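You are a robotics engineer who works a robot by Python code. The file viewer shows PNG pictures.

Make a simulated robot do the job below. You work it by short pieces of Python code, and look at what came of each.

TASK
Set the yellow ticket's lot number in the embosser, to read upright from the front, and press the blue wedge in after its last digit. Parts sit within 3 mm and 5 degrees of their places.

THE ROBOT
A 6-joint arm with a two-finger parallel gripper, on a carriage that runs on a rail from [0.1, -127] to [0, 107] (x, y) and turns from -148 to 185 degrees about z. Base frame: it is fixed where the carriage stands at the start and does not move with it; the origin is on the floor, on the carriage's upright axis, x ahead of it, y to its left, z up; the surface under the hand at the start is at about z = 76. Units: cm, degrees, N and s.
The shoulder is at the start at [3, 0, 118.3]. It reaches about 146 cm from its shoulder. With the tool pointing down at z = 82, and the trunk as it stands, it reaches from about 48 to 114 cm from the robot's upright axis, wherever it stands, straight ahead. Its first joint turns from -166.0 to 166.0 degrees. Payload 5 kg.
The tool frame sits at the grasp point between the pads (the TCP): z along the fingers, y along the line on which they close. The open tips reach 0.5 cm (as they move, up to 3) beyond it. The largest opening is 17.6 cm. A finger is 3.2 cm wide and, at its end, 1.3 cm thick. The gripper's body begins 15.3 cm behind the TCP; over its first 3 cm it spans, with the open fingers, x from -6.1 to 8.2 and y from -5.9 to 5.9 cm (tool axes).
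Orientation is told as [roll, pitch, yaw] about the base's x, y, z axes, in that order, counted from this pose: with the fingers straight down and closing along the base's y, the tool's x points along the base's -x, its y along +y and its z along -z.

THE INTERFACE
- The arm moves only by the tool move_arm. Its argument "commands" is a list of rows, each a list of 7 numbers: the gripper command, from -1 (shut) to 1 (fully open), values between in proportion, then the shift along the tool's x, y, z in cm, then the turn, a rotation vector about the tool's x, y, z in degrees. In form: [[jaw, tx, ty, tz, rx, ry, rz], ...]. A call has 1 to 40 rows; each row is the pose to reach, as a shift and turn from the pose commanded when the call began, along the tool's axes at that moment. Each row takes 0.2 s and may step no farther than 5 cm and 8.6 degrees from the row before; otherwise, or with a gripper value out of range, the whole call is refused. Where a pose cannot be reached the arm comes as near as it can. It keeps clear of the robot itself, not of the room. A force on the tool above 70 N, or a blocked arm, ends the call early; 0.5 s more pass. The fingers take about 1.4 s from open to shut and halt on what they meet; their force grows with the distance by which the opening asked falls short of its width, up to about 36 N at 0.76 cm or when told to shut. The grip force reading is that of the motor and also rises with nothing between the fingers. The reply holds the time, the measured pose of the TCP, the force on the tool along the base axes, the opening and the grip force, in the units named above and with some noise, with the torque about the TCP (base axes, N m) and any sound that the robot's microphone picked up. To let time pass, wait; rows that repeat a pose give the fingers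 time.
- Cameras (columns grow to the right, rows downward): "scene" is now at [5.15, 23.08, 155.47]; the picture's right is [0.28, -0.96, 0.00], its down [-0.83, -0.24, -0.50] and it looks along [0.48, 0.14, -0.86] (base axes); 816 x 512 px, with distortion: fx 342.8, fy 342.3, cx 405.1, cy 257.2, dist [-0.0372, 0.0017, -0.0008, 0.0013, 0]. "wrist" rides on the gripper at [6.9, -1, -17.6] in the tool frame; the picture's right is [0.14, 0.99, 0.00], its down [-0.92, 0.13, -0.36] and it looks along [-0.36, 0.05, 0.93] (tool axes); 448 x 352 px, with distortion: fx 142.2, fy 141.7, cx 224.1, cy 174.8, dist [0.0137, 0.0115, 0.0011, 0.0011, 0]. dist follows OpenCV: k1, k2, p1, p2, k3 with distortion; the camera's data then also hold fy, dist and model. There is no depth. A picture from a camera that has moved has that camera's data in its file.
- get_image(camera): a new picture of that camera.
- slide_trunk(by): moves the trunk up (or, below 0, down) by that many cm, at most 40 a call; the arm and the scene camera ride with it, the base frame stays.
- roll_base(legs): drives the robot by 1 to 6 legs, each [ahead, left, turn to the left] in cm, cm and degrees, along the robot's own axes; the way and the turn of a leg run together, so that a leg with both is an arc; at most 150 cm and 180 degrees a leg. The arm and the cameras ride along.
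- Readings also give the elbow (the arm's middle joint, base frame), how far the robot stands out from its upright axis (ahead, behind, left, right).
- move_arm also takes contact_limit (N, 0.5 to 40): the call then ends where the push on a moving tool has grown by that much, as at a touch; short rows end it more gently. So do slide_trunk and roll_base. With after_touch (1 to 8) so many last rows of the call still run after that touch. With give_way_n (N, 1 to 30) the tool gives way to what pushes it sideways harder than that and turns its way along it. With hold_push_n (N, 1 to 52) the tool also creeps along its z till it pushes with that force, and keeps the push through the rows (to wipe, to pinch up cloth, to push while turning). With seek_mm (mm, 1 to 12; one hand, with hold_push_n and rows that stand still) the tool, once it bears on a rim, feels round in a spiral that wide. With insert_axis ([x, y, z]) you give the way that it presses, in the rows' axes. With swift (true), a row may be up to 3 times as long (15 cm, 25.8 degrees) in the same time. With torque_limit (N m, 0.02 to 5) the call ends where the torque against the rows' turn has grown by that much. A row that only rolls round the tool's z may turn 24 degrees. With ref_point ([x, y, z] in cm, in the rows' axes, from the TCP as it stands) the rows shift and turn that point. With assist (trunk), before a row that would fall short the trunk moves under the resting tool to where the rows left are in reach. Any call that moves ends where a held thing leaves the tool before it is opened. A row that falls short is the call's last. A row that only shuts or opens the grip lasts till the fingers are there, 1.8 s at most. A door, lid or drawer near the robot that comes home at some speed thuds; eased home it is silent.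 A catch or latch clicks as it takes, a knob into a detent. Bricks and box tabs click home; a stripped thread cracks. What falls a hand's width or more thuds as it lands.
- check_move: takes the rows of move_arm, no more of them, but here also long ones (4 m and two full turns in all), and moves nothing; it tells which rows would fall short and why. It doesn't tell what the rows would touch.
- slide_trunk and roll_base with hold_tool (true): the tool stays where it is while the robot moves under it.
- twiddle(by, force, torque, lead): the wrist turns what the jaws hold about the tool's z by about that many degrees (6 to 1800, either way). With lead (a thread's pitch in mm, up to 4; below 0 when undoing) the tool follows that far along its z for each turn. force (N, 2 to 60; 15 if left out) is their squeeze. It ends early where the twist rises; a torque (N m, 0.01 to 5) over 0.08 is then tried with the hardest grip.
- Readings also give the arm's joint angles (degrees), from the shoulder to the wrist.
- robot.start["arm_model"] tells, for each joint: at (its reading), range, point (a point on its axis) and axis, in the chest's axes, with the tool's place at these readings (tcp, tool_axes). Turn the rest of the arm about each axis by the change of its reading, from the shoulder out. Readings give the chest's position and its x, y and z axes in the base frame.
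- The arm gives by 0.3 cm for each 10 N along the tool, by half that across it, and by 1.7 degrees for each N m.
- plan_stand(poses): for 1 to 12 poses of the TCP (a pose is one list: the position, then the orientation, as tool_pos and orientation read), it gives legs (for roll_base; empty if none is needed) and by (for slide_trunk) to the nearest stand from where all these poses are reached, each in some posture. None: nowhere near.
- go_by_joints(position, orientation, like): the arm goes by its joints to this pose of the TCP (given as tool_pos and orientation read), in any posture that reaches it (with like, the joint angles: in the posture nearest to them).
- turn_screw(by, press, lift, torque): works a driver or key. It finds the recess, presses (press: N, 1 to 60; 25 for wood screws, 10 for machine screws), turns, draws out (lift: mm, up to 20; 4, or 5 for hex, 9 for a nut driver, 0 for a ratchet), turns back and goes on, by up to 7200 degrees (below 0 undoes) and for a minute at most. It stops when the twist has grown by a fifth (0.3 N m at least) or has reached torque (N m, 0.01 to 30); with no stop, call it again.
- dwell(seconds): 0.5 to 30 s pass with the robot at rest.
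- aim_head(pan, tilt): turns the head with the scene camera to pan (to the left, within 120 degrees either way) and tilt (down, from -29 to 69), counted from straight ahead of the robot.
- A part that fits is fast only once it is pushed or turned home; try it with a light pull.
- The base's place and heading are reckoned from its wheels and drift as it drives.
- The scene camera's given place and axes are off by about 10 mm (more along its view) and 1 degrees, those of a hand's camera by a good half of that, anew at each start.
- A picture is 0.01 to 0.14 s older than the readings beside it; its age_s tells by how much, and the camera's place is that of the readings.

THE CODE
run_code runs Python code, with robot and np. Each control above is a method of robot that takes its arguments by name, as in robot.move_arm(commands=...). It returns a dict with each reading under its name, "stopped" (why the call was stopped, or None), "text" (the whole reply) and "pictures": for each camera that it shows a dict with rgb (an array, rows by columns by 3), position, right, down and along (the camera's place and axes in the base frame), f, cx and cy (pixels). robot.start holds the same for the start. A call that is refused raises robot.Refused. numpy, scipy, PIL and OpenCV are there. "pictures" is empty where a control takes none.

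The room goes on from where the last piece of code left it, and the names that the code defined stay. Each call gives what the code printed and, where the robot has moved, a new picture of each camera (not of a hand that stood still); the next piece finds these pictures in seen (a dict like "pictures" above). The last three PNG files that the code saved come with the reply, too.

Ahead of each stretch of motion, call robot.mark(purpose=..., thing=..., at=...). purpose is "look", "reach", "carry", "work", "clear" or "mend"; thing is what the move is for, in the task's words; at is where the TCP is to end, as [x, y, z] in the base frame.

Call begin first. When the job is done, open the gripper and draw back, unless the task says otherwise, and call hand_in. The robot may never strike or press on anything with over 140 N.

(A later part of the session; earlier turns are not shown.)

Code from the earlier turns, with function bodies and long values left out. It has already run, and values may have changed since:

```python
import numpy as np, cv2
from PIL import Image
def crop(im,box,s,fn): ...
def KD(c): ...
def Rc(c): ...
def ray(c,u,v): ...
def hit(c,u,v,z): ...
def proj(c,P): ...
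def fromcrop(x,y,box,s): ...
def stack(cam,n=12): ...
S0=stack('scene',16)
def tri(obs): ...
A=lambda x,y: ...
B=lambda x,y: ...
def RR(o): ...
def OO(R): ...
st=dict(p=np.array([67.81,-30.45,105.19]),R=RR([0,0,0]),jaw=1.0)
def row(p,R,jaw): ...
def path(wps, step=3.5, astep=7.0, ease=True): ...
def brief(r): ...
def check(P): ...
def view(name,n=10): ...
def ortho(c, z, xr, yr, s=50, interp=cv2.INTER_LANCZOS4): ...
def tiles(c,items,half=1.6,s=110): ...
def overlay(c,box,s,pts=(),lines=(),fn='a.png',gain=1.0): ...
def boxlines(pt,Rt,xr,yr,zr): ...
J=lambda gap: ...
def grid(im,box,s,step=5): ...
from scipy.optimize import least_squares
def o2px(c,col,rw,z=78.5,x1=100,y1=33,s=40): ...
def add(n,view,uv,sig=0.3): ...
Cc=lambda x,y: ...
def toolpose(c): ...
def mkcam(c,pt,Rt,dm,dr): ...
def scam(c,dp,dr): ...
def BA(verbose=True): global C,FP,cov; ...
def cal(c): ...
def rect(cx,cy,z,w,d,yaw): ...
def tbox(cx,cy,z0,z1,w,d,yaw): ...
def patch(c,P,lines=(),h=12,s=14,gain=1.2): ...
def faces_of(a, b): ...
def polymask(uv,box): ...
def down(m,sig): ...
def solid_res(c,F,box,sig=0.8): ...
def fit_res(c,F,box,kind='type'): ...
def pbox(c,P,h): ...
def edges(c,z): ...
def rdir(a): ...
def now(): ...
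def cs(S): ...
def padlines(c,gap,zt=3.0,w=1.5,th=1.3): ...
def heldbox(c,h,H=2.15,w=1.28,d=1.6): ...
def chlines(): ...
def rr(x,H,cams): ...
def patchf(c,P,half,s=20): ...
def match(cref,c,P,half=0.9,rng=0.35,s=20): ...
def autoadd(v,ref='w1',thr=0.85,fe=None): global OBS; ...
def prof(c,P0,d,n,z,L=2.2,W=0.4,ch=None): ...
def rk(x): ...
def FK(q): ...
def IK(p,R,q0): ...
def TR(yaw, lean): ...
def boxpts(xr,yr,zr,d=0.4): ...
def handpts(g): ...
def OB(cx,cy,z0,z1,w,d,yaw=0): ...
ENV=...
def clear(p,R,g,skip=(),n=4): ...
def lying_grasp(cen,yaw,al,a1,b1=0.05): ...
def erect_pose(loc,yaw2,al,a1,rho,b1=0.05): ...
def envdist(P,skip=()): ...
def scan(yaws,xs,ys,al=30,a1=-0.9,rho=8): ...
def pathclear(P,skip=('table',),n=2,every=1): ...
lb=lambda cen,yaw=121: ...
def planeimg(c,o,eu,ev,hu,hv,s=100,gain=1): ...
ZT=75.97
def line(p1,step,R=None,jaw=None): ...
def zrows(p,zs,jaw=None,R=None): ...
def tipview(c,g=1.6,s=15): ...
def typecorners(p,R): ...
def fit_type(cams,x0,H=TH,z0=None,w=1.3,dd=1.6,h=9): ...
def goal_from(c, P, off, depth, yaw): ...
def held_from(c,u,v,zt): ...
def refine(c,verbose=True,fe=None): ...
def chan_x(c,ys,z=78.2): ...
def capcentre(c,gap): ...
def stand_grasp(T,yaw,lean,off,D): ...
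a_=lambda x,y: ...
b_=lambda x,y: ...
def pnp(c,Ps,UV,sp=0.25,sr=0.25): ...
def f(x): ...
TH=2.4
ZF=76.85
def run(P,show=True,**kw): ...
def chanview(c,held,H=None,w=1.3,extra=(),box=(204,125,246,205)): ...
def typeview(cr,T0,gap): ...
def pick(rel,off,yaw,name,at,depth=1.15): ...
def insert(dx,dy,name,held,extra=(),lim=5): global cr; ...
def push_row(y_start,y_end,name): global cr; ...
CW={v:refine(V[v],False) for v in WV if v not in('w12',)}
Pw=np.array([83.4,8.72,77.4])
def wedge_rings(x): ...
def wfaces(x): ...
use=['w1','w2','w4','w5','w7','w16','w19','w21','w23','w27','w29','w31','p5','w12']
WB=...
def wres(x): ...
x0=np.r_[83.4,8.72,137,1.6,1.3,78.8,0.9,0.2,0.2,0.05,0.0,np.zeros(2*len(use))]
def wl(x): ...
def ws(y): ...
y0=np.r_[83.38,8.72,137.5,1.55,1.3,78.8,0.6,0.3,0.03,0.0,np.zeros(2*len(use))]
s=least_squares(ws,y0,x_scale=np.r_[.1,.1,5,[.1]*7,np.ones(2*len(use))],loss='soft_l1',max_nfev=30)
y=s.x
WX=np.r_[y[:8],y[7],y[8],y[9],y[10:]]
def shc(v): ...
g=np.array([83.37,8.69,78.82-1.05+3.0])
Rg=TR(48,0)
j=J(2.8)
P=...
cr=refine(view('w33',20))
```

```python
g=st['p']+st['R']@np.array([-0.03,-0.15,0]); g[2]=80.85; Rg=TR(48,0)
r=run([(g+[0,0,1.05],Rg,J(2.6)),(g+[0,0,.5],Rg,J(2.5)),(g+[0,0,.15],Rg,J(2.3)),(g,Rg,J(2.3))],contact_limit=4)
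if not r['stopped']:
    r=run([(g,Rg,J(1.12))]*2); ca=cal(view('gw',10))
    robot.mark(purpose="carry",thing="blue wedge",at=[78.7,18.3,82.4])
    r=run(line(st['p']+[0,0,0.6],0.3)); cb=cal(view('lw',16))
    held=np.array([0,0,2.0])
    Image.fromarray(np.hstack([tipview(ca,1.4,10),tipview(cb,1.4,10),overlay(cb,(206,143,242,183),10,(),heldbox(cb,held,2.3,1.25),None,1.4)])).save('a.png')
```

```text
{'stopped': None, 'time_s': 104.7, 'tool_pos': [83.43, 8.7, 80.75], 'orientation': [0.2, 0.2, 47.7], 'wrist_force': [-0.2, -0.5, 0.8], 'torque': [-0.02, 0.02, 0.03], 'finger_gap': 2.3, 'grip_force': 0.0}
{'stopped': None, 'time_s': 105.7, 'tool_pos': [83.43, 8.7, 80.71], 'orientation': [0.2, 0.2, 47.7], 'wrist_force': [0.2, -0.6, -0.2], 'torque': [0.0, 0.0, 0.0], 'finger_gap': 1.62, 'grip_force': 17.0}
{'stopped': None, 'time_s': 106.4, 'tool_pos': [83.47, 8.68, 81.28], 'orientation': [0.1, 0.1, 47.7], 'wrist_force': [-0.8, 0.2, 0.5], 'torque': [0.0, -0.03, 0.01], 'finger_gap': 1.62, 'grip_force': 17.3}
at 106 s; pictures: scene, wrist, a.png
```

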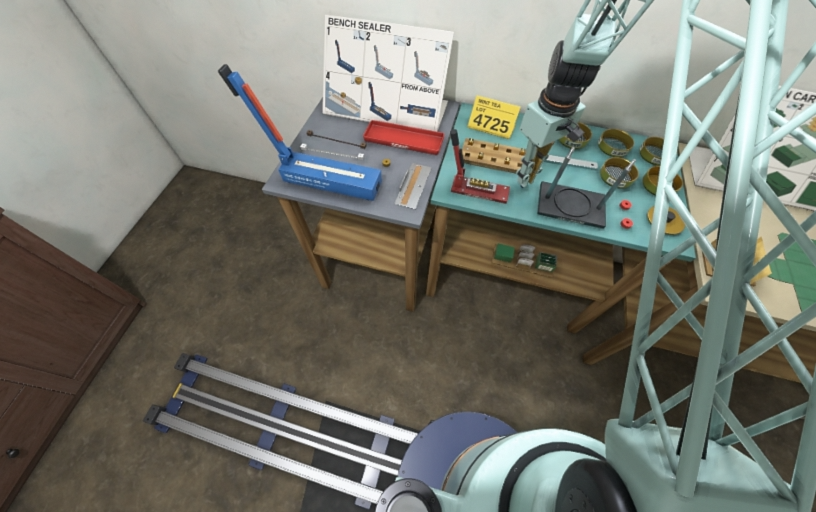

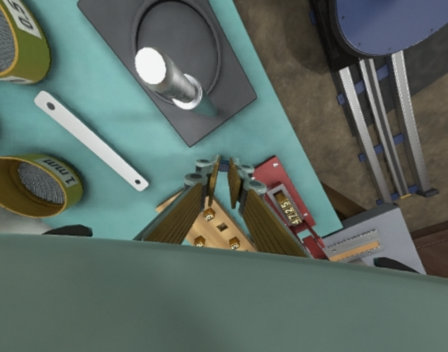

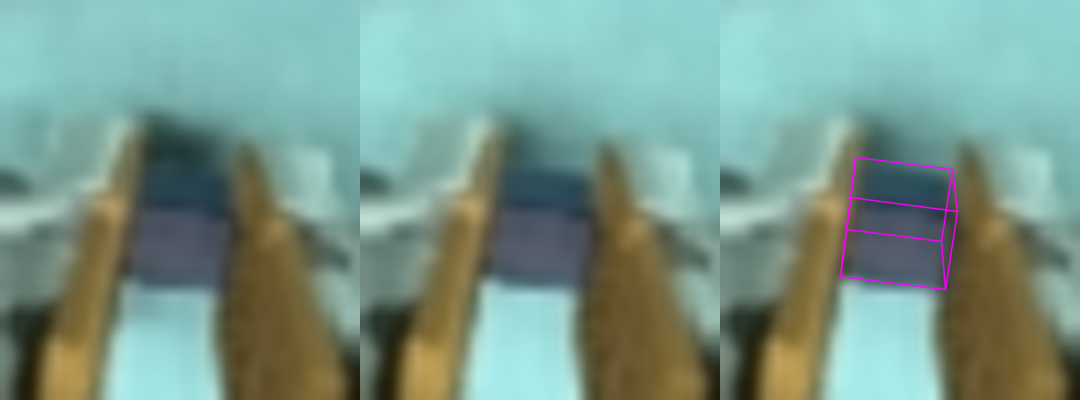

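```python
del ENV['wedge']; held=np.array([0.0,0,1.91]); j=J(1.12); WH=2.85
tgt=np.array([78.74,18.27,84.4])
P=path([(st['p']+[-0.3,0.6,2.4],[0,0,51],j),([80.8,14.2,84.8],[0,0,72],j),(tgt+[0.1,-0.4,.3],[0,0,88],j),(tgt,[0,0,90],j)],step=2.0,astep=6.5)
pathclear(P,skip=(),n=3)
r=run(P); cr=refine(view('w34',20)); print('foot',(cr['pt']+cr['Rt']@(held+[0,0,WH])).round(2))
chan_x(cr,(17.1,),78.25)
chanview(cr,held,H=2.3,w=1.25,extra=tbox(78.67,19.68,ZF,ZF+TH,1.4,1.6,0))
S9=cs(stack('scene',12)); overlay(S9,(460,160,510,200),20,(),(),'b.png',1.2)
```

```text
9 rows; least clearance [(('row', 2.1), 8), (('row', 2.43), 7), (('row', 2.62), 6)]
{'stopped': None, 'time_s': 108.7, 'tool_pos': [78.68, 18.34, 84.53], 'orientation': [0.3, -0.2, 89.8], 'wrist_force': [-1.0, 0.2, 0.8], 'torque': [0.03, -0.05, 0.0], 'finger_gap': 1.62, 'grip_force': 16.8}
refined 20 pts [78.58 18.23 84.42] [ 0.16 -0.19 89.95] shift [-0.04 -0.11 -0.   -0.02 -0.05  0.04] rms px 0.32
foot [78.56 18.25 79.66]
  y 17.1 [77.16 77.84 79.5  80.22] centre in/out 78.67 78.69 width 1.66
at 109 s; pictures: scene, wrist, a.png, b.png
```

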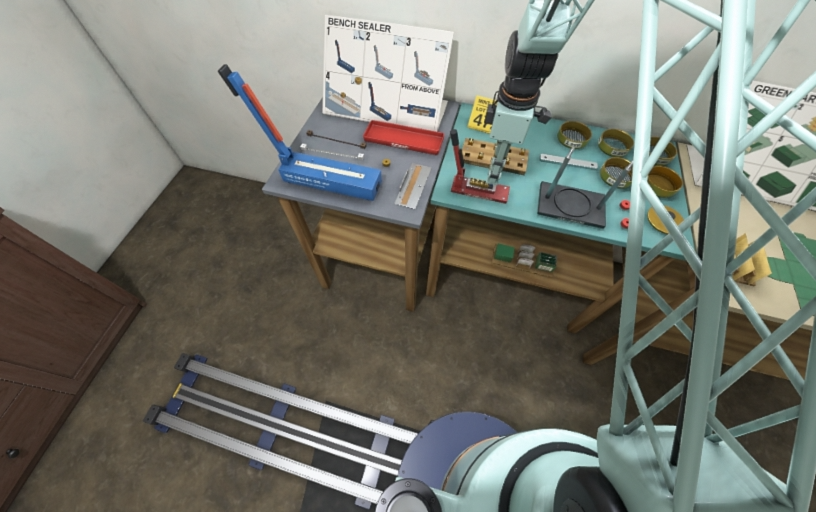

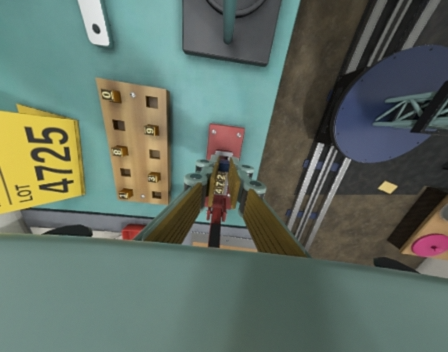

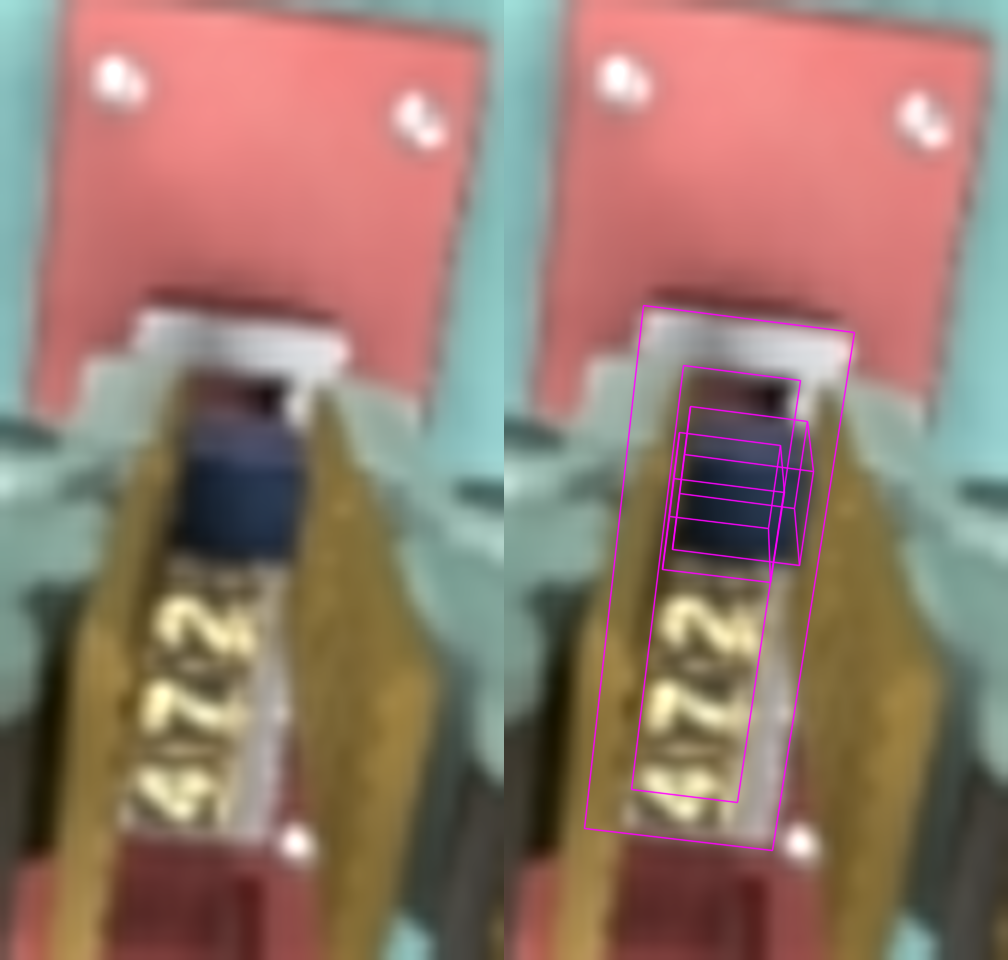

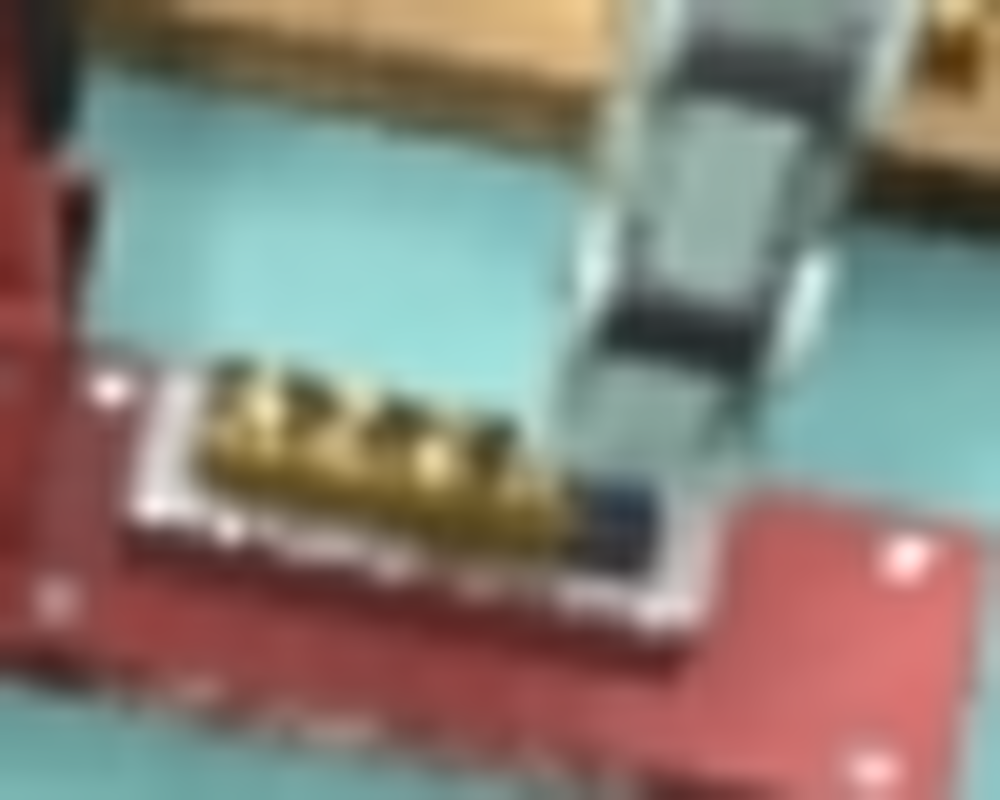

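```python
p=st['p']+[0.08,0,0]
r=run(zrows(p,[84.1,83.8,83.55,83.35]),contact_limit=4)
cr=refine(view('w35',10)); f=cr['pt']+cr['Rt']@(held+[0,0,WH]); print('foot',f.round(2))
if not r['stopped']:
    p=st['p']+[np.clip(78.67-f[0],-.1,.1)*0.8,np.clip(18.26-f[1],-.1,.1)*0.8,0]
    r=run(zrows(p,[83.22,83.1,82.97,82.84,82.7,82.56,82.45]),contact_limit=5)
    cr=refine(view('w36',12)); print('foot',(cr['pt']+cr['Rt']@(held+[0,0,WH])).round(2))
print(r['text'])
chanview(cr,held,H=2.3,w=1.25,extra=tbox(78.67,19.68,ZF,ZF+TH,1.4,1.6,0))
```

```text
{'stopped': None, 'time_s': 110.0, 'tool_pos': [78.79, 18.38, 83.37], 'orientation': [0.1, 0.2, 89.7], 'wrist_force': [-0.3, -0.4, 0.6], 'torque': [0.0, 0.02, 0.01], 'finger_gap': 1.62, 'grip_force': 16.9}
refined 19 pts [78.77 18.25 83.36] [ 0.1   0.18 89.77] shift [-0.15 -0.03 -0.03 -0.02  0.02 -0.04] rms px 0.22
foot [78.76 18.24 78.6 ]
{'stopped': None, 'time_s': 111.7, 'tool_pos': [78.67, 18.35, 82.7], 'orientation': [0.1, 0.2, 89.7], 'wrist_force': [-0.1, 0.1, 2.4], 'torque': [0.08, -0.03, 0.01], 'finger_gap': 1.62, 'grip_force': 17.0}
refined 18 pts [78.64 18.19 82.54] [5.000e-02 8.000e-02 8.986e+01] shift [-0.02 -0.09 -0.11 -0.06  0.01 -0.08] rms px 0.27
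foot [78.63 18.18 77.78]
time_s: 111.7
tool_pos: [78.67, 18.35, 82.7]
orientation: [0.1, 0.2, 89.7]
wrist_force: [-0.1, 0.1, 2.4]
torque: [0.08, -0.03, 0.01]
finger_gap: 1.62
grip_force: 17.0
joint angles: [-13.7, 50.7, 0.0, 103.1, -0.4, 26.4, -75.7]
elbow: [54.45, 12.46, 156.04]
joints allow a turn about the tool's z of: [250.0, -90.0]
trunk travel left (down, up): [-15.0, 20.0]
robot x, y, heading: [-0.35, -0.2, 0.1]
stands out: [85.2, 24.7, 130.0, 150.0]
chest position: [-0.02, 0.05, 118.3]
chest axes: [[1.0, 0.0, 0.0001], [0.0, 1.0, 0.0], [-0.0001, 0.0, 1.0]]
head pan, tilt: [16.2, 59.8]
at 112 s; pictures: scene, wrist, a.png
```

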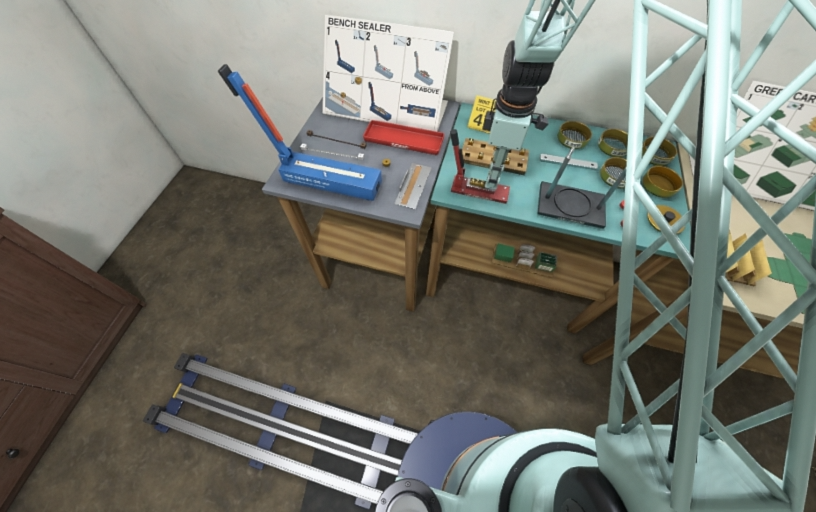

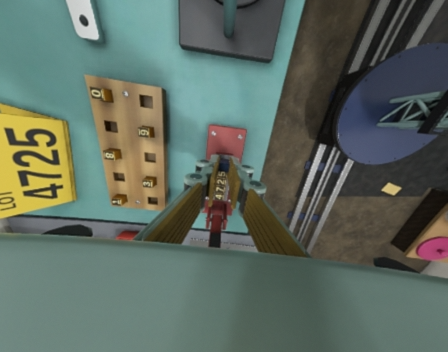

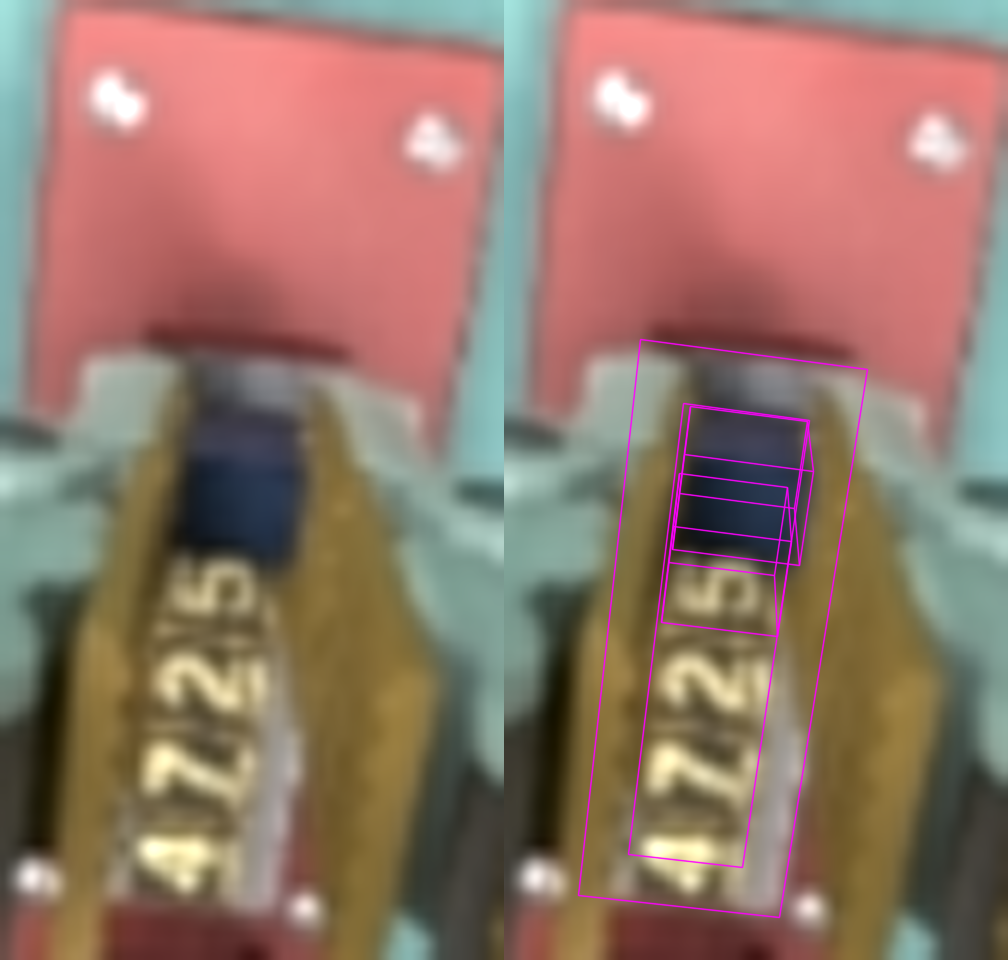

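```python
robot.mark(purpose="work",thing="blue wedge, pressed in",at=[78.7,18.3,82.3])
r=run(zrows(st['p']+[0.02,0.03,0],[82.36,82.27,82.2,82.2,82.2]),contact_limit=9); print(r.get('mean force'),[l for l in r['text'].split('\n') if 'sound' in l or 'heard' in l])
cr=refine(view('w37',12)); print('foot',(cr['pt']+cr['Rt']@(held+[0,0,WH])).round(2))
chanview(cr,held,H=2.3,w=1.25,extra=tbox(78.67,19.68,ZF,ZF+TH,1.4,1.6,0))
```

```text
{'stopped': None, 'time_s': 112.9, 'tool_pos': [78.79, 18.44, 82.43], 'orientation': [0.1, 0.2, 89.7], 'wrist_force': [0.5, -3.0, 5.6], 'torque': [-0.03, 0.06, 0.02], 'finger_gap': 1.62, 'grip_force': 17.2}
[-0.31, -2.51, 6.18] []
refined 18 pts [78.72 18.26 82.42] [8.00e-02 2.00e-01 8.98e+01] shift [-0.06 -0.05 -0.03 -0.07 -0.02  0.09] rms px 0.32
foot [78.71 18.24 77.66]
at 113 s; pictures: scene, wrist, a.png
```

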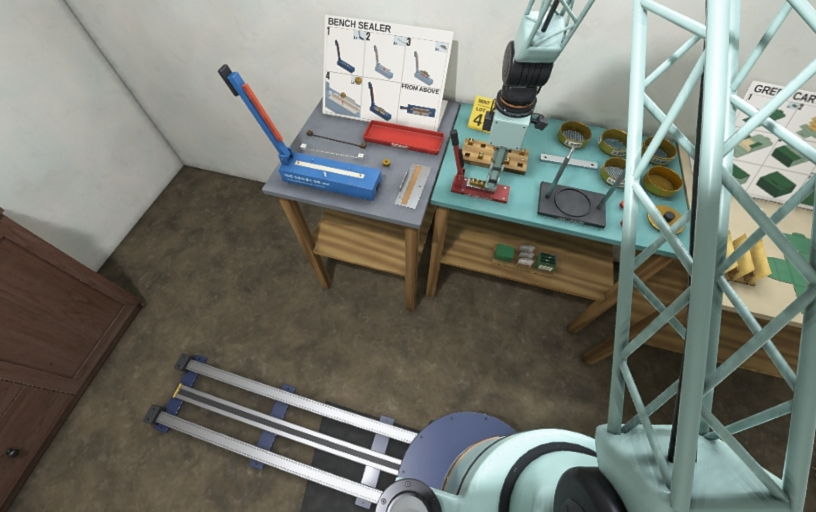

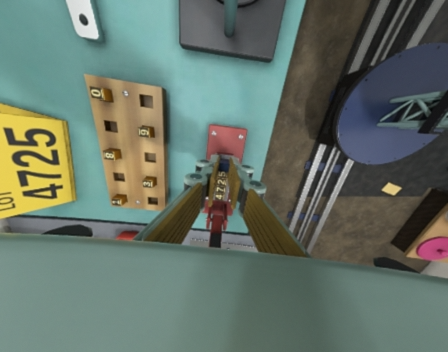

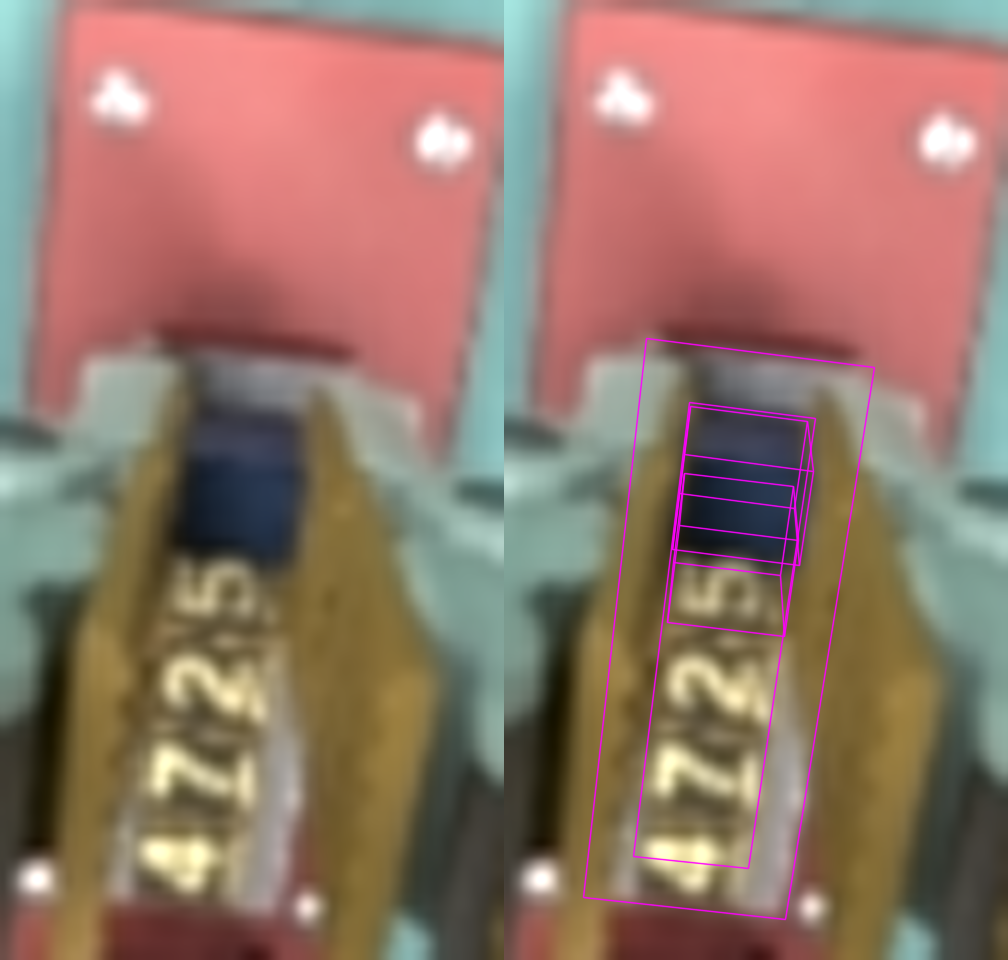

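```python
p=st['p'].copy(); p[2]=82.45
r=run([(p,st['R'],J(2.6))]*2); print(r.get('mean force'))
cr=refine(view('w38',16))
chanview(cr,held,H=2.3,w=1.25,extra=tbox(78.67,19.68,ZF,ZF+TH,1.4,1.6,0))
```

```text
{'stopped': None, 'time_s': 113.7, 'tool_pos': [78.79, 18.46, 82.41], 'orientation': [0.1, 0.2, 89.7], 'wrist_force': [0.5, -0.5, -0.5], 'torque': [0.0, 0.02, 0.03], 'finger_gap': 2.64, 'grip_force': 0.1}
None
refined 18 pts [78.72 18.26 82.4 ] [6.000e-02 1.800e-01 8.982e+01] shift [-0.06 -0.06 -0.03 -0.04 -0.02  0.13] rms px 0.34
at 114 s; pictures: scene, wrist, a.png
```

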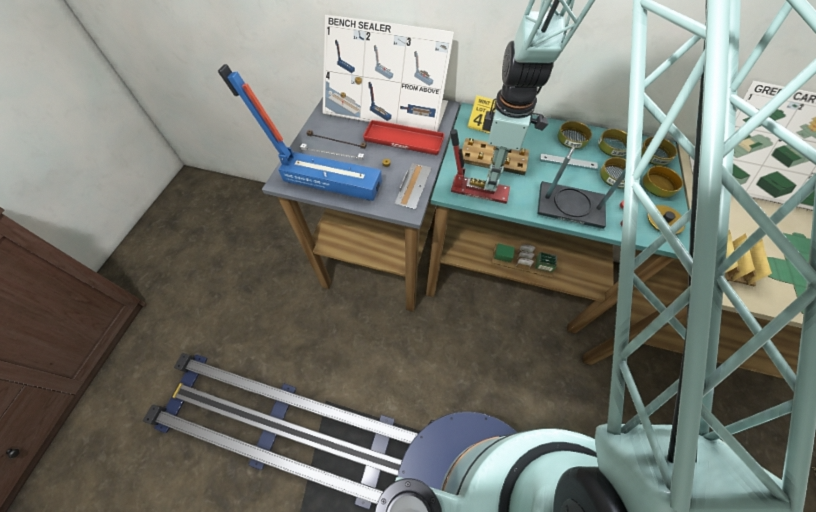

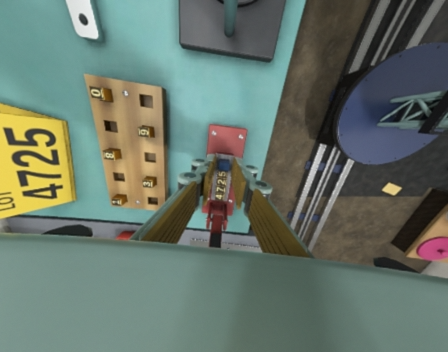

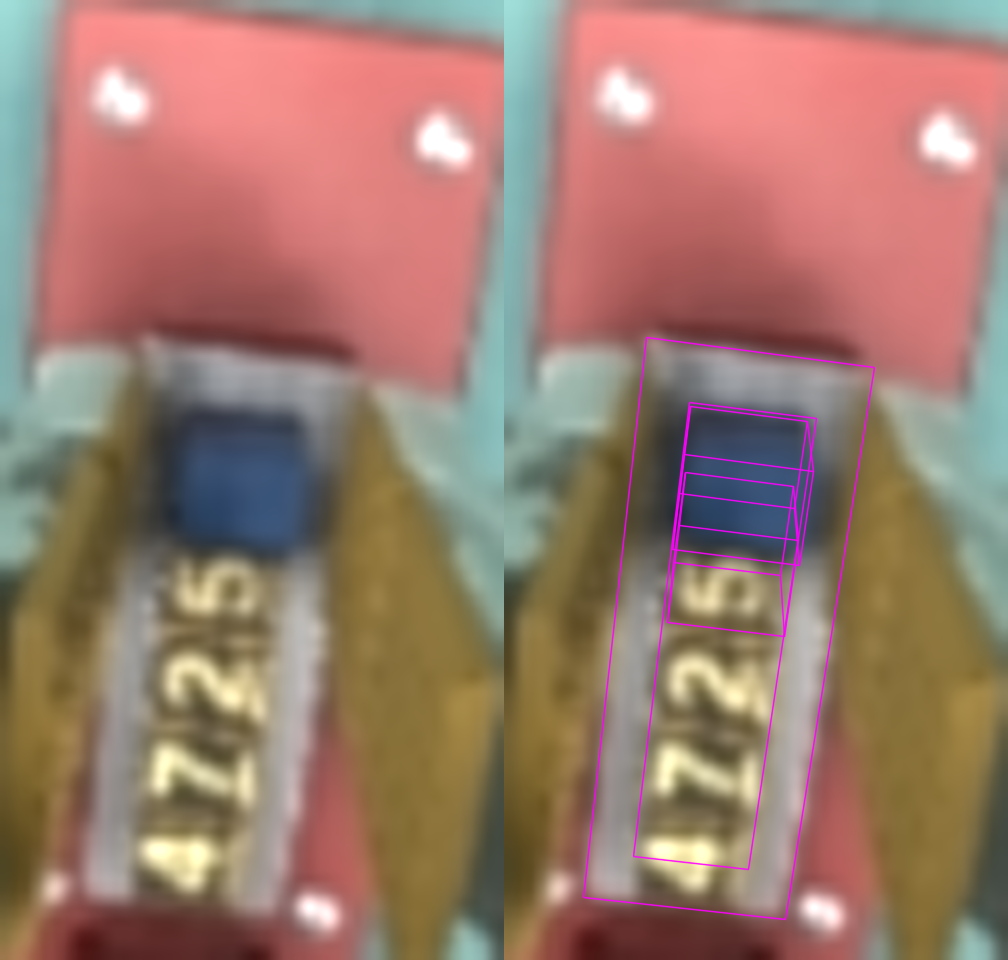

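```python
R=st['R']; p=st['p']+[-0.03,-0.2,0]
robot.mark(purpose="work",thing="blue wedge, pressed in",at=[78.7,18.1,82.6])
r=run(zrows(p,[83.0,83.65,83.95])+zrows(p,[83.95],jaw=J(0.3)))
r=run(zrows(p,[83.75,83.6,83.48,83.36,83.24,83.12,83.0,82.88,82.76,82.64,82.52]),contact_limit=3)
cr=refine(view('w39',6)); print('tips z',round(cr['pt'][2]-3,2))
```

```text
{'stopped': None, 'time_s': 115.4, 'tool_pos': [78.8, 18.25, 83.82], 'orientation': [0.0, 0.2, 89.7], 'wrist_force': [-0.6, 0.3, -0.1], 'torque': [0.02, 0.02, 0.03], 'finger_gap': 0.0, 'grip_force': 25.4}
STOP stopped in row 10: the force on the tool changed by as much as was asked; the commanded pose now lies on the row's line, as far along as the tool got
{'stopped': "stopped in row 10: the force on the tool changed by as much as was asked; the commanded pose now lies on the row's line, as far along as the tool got", 'time_s': 117.9, 'tool_pos': [78.6, 18.18, 82.95], 'orientation': [0.0, 0.2, 89.7], 'wrist_force': [-0.4, -0.3, 0.9], 'torque': [-0.02, 0.01, 0.01], 'finger_gap': 0.0, 'grip_force': 25.7}
refined 18 pts [78.62 18.12 82.91] [-5.000e-02  2.000e-01  8.981e+01] shift [-0.   -0.04  0.08 -0.03 -0.04  0.01] rms px 0.28
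tips z 79.91
at 118 s; pictures: scene, wrist
```

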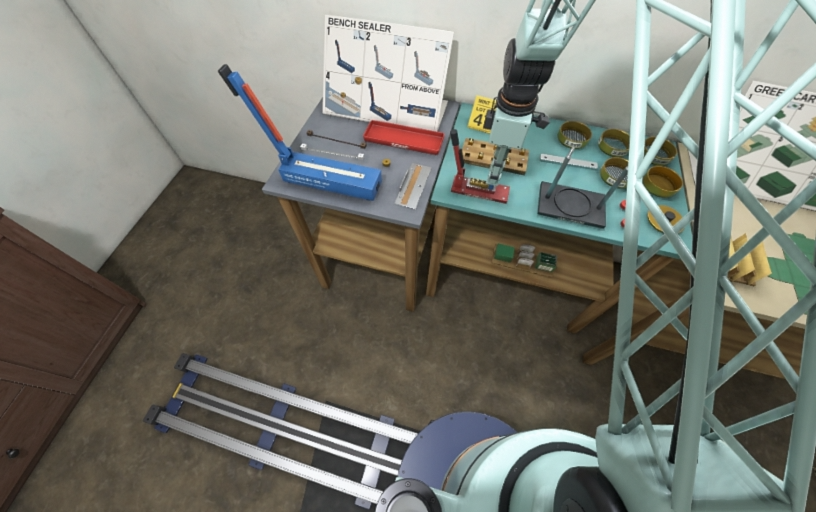

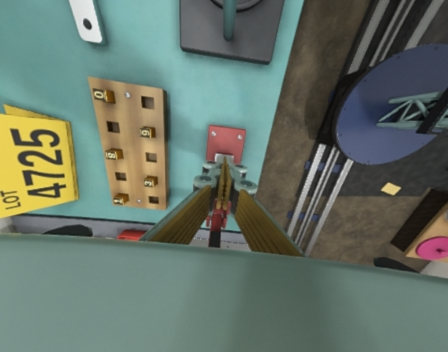

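```python
z0=st['p'][2]; p=st['p']+[0.04,0,0]
r=run(zrows(p,z0-np.array([0.12,0.24,0.36,0.48,0.6,0.72,0.84,0.84,0.84])),contact_limit=34); print(r['text'])
cr=refine(view('w40',8)); print('tips z',round(cr['pt'][2]-3,2),'cmd',st['p'])
```

```text
{'stopped': None, 'time_s': 119.9, 'tool_pos': [78.64, 18.17, 82.93], 'orientation': [0.3, 0.1, 89.9], 'wrist_force': [-3.3, -1.2, 22.0], 'torque': [-0.05, 0.0, 0.0], 'finger_gap': 0.0, 'grip_force': 24.2}
time_s: 119.9
tool_pos: [78.64, 18.17, 82.93]
orientation: [0.3, 0.1, 89.9]
wrist_force: [-3.3, -1.2, 22.0]
mean force: [-3.18, -1.44, 22.83]
torque: [-0.05, 0.0, 0.0]
finger_gap: 0.0
grip_force: 24.2
joint angles: [-13.5, 50.5, 0.0, 102.9, -0.1, 26.9, -76.2]
elbow: [54.67, 12.22, 156.25]
joints allow a turn about the tool's z of: [250.0, -90.0]
trunk travel left (down, up): [-15.0, 20.0]
robot x, y, heading: [-0.35, -0.2, 0.1]
stands out: [85.3, 24.7, 130.0, 150.0]
chest position: [-0.07, -0.1, 118.31]
chest axes: [[1.0, -0.0001, 0.0009], [0.0001, 1.0, 0.0002], [-0.0009, -0.0002, 1.0]]
head pan, tilt: [16.2, 59.8]
refined 19 pts [78.66 18.1  82.89] [1.700e-01 8.000e-02 8.997e+01] shift [-0.1  -0.03  0.03 -0.03 -0.01 -0.08] rms px 0.28
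tips z 79.89 cmd [78.77578046 18.1192411  82.11      ]
at 120 s; pictures: scene, wrist
```

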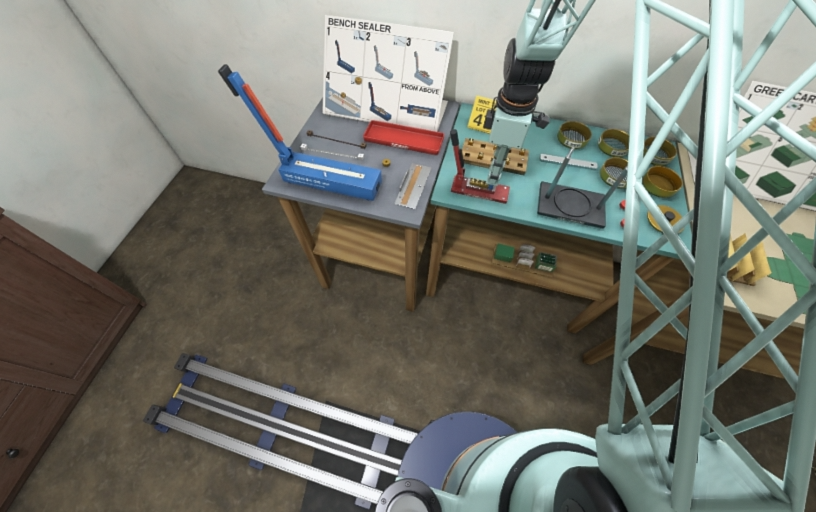

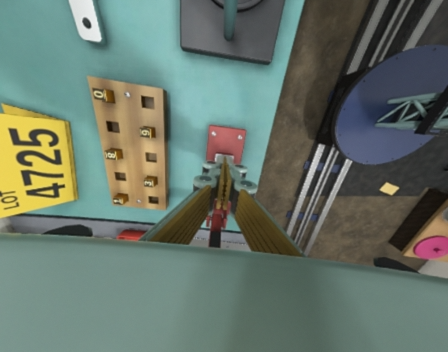

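```python
z0=st['p'][2]; p=st['p']+[-0.04,-0.02,0]
r=run(zrows(p,z0-np.array([0.12,0.24,0.36,0.48,0.6,0.6,0.6])),contact_limit=24); print(r['text'])
cr=refine(view('w41',8)); print('tcp z',round(cr['pt'][2],2),'cmd',st['p'])
```

```text
{'stopped': None, 'time_s': 121.5, 'tool_pos': [78.66, 18.22, 82.9], 'orientation': [0.0, -0.2, 89.9], 'wrist_force': [-2.6, 1.4, 33.9], 'torque': [0.06, 0.06, 0.04], 'finger_gap': 0.0, 'grip_force': 24.5}
time_s: 121.5
tool_pos: [78.66, 18.22, 82.9]
orientation: [0.0, -0.2, 89.9]
wrist_force: [-2.6, 1.4, 33.9]
mean force: [-2.94, 1.62, 34.75]
torque: [0.06, 0.06, 0.04]
finger_gap: 0.0
grip_force: 24.5
joint angles: [-13.5, 50.5, 0.0, 103.0, 0.2, 26.7, -76.6]
elbow: [54.56, 12.14, 156.12]
joints allow a turn about the tool's z of: [250.0, -90.0]
trunk travel left (down, up): [-15.0, 20.0]
robot x, y, heading: [-0.35, -0.2, 0.1]
stands out: [85.2, 24.7, 130.0, 150.0]
chest position: [-0.11, -0.09, 118.31]
chest axes: [[1.0, 0.0001, 0.0012], [-0.0001, 1.0, 0.0002], [-0.0012, -0.0002, 1.0]]
head pan, tilt: [16.2, 59.8]
refined 18 pts [78.7  18.11 82.88] [ 2.000e-02 -1.000e-02  8.995e+01] shift [-0.08  0.04  0.02 -0.04 -0.01  0.  ] rms px 0.26
tcp z 82.88 cmd [78.73578046 18.0992411  81.51      ]
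at 122 s; pictures: scene, wrist
```

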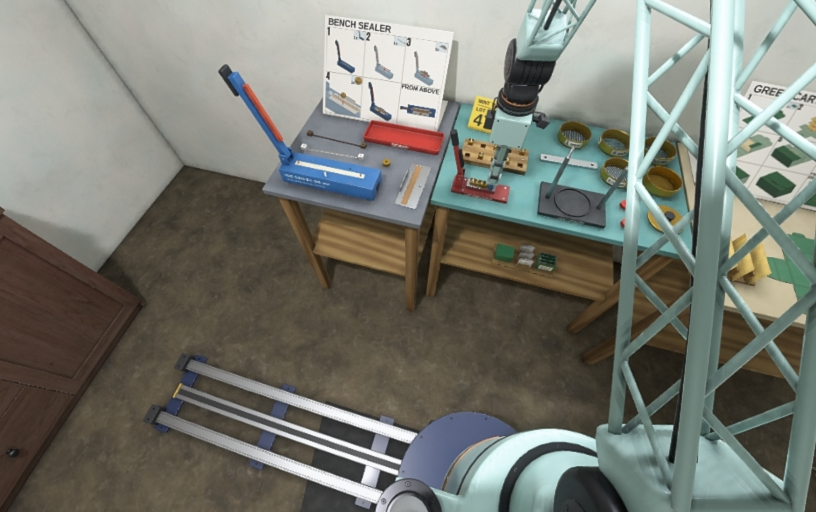

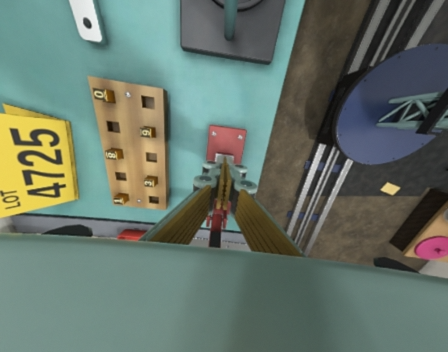

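```python
robot.mark(purpose="clear",thing="blue wedge",at=[88.5,19,85])
p=st['p'].copy()
P=zrows(p,[82.2,82.9,83.6]); r=run(P+[(q[0],q[1],q[2]) for q in (lambda: (st.update(_p=st['p'].copy()),st.update(p=P[-1][0]),path([([81.5,18.3,85.3],[0,0,90],J(5)),([88.5,19,85],[0,0,90],1)],step=1.6),st.update(p=st['_p']))[2])()])
cr=refine(view('w42',30))
Image.fromarray(ortho(cr,79.25,(75.5,82),(15,28),80)).save('a.png')
S10=cs(stack('scene',30)); overlay(S10,(460,165,510,200),20,(),(),'b.png',1.2)
```

```text
{'stopped': None, 'time_s': 124.2, 'tool_pos': [88.5, 18.96, 84.99], 'orientation': [0.3, 0.2, 89.8], 'wrist_force': [-0.2, -0.3, 0.1], 'torque': [-0.02, -0.04, 0.01], 'finger_gap': 17.58, 'grip_force': 0.2}
refined 23 pts [88.43 18.9  85.03] [ 0.3   0.27 89.92] shift [-0.15  0.05  0.02 -0.02 -0.03  0.02] rms px 0.49
at 124 s; pictures: scene, wrist, a.png, b.png
```

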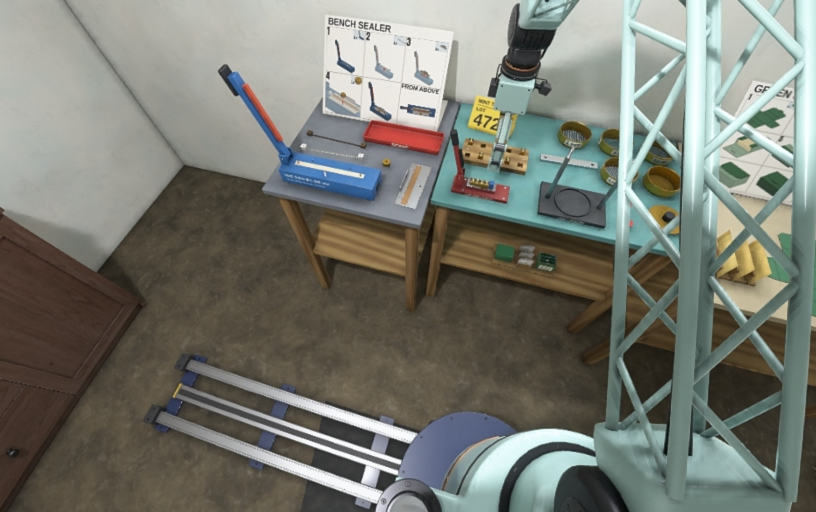

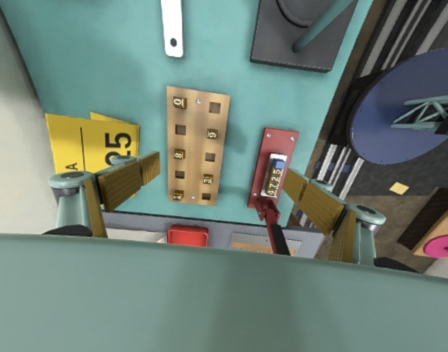

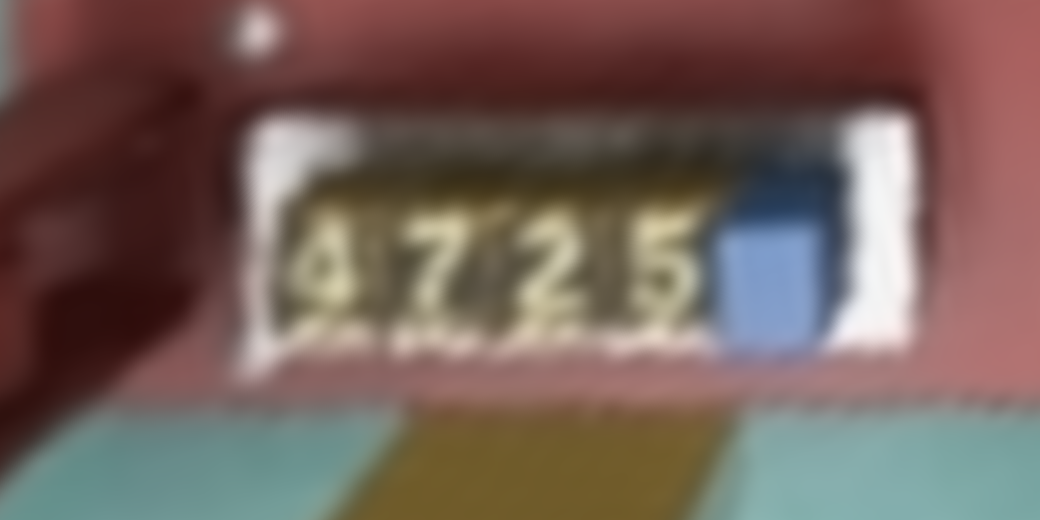

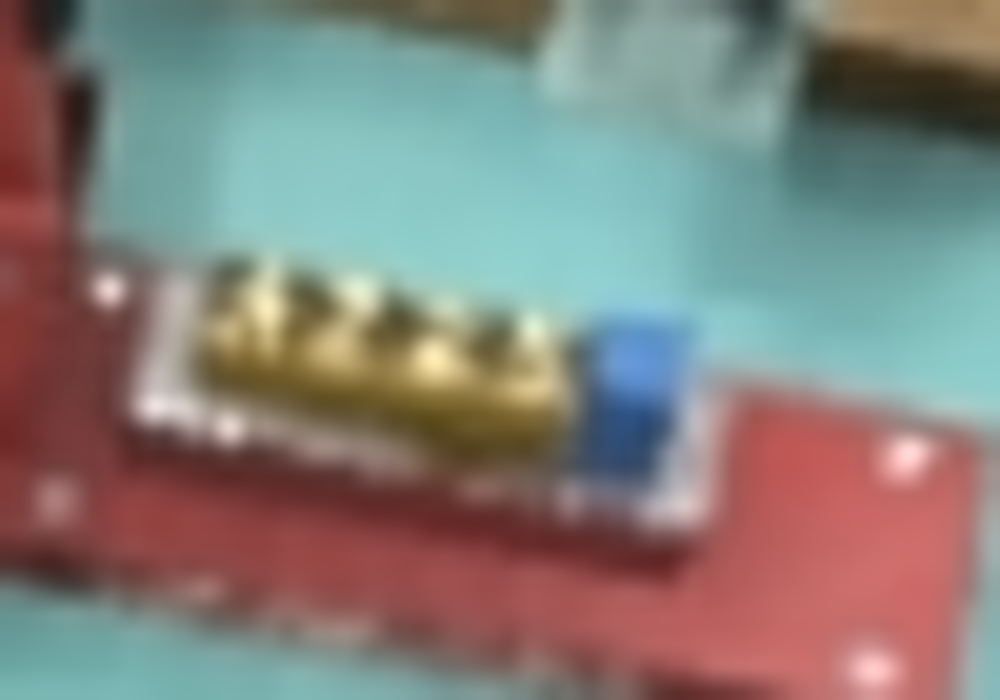

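```python
c42=cr
robot.mark(purpose="clear",thing="embosser",at=[88,17,101])
r=run(path([([88,17,101],[0,0,90],1)],step=3.2))
SF=cs(stack('scene',30))
def topfit(cams,x0,z0):
    bx=[pbox(cc,[x0[0],x0[1],x0[2]-.3],h) for cc,h in cams]
    def f(x):
        F=faces_of(rect(x[0],x[1],z0,1.25,1.6,0),rect(x[0],x[1],x[2],1.25,1.6,0)); r=[]
        for (cc,h),b in zip(cams,bx):
            I,Ms,al=solid_res(cc,F,b); s_=(I[...,2]-I[...,0]).ravel()
            A_=np.array([m.ravel() for m in Ms]+[(1-al).ravel()]).T; k=np.linalg.lstsq(A_,s_,rcond=None)[0]; r+=list(A_@k-s_)
        return np.array(r)
    return least_squares(f,x0,x_scale=[.1,.1,.1],loss='soft_l1',f_scale=10).x
print('wedge x,y,top',topfit([(c42,8),(SF,5)],[78.67,18.25,79.8],78.25).round(2),' seated top would be',round(ZF+78.83-ZT,2))
a=cv2.resize(S0['rgb'][90:240,430:700],None,fx=3.6,fy=3.6,interpolation=cv2.INTER_CUBIC); b=cv2.resize(SF['rgb'][90:240,430:700],None,fx=3.6,fy=3.6,interpolation=cv2.INTER_CUBIC)
Image.fromarray(np.vstack([a,b])).save('a.png')
Image.fromarray(np.hstack([ortho(C['w1'],78.3,(74,100),(5,33),19),ortho(c42,78.3,(74,100),(5,33),19)])).save('b.png')
```

```text
{'stopped': None, 'time_s': 126.0, 'tool_pos': [88.06, 17.03, 101.12], 'orientation': [-0.1, 0.1, 89.7], 'wrist_force': [-0.1, -0.6, -0.9], 'torque': [0.0, 0.07, 0.0], 'finger_gap': 17.58, 'grip_force': 0.0}
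wedge x,y,top [78.97 18.08 80.44]  seated top would be 79.71
at 126 s; pictures: scene, wrist, a.png, b.png
```

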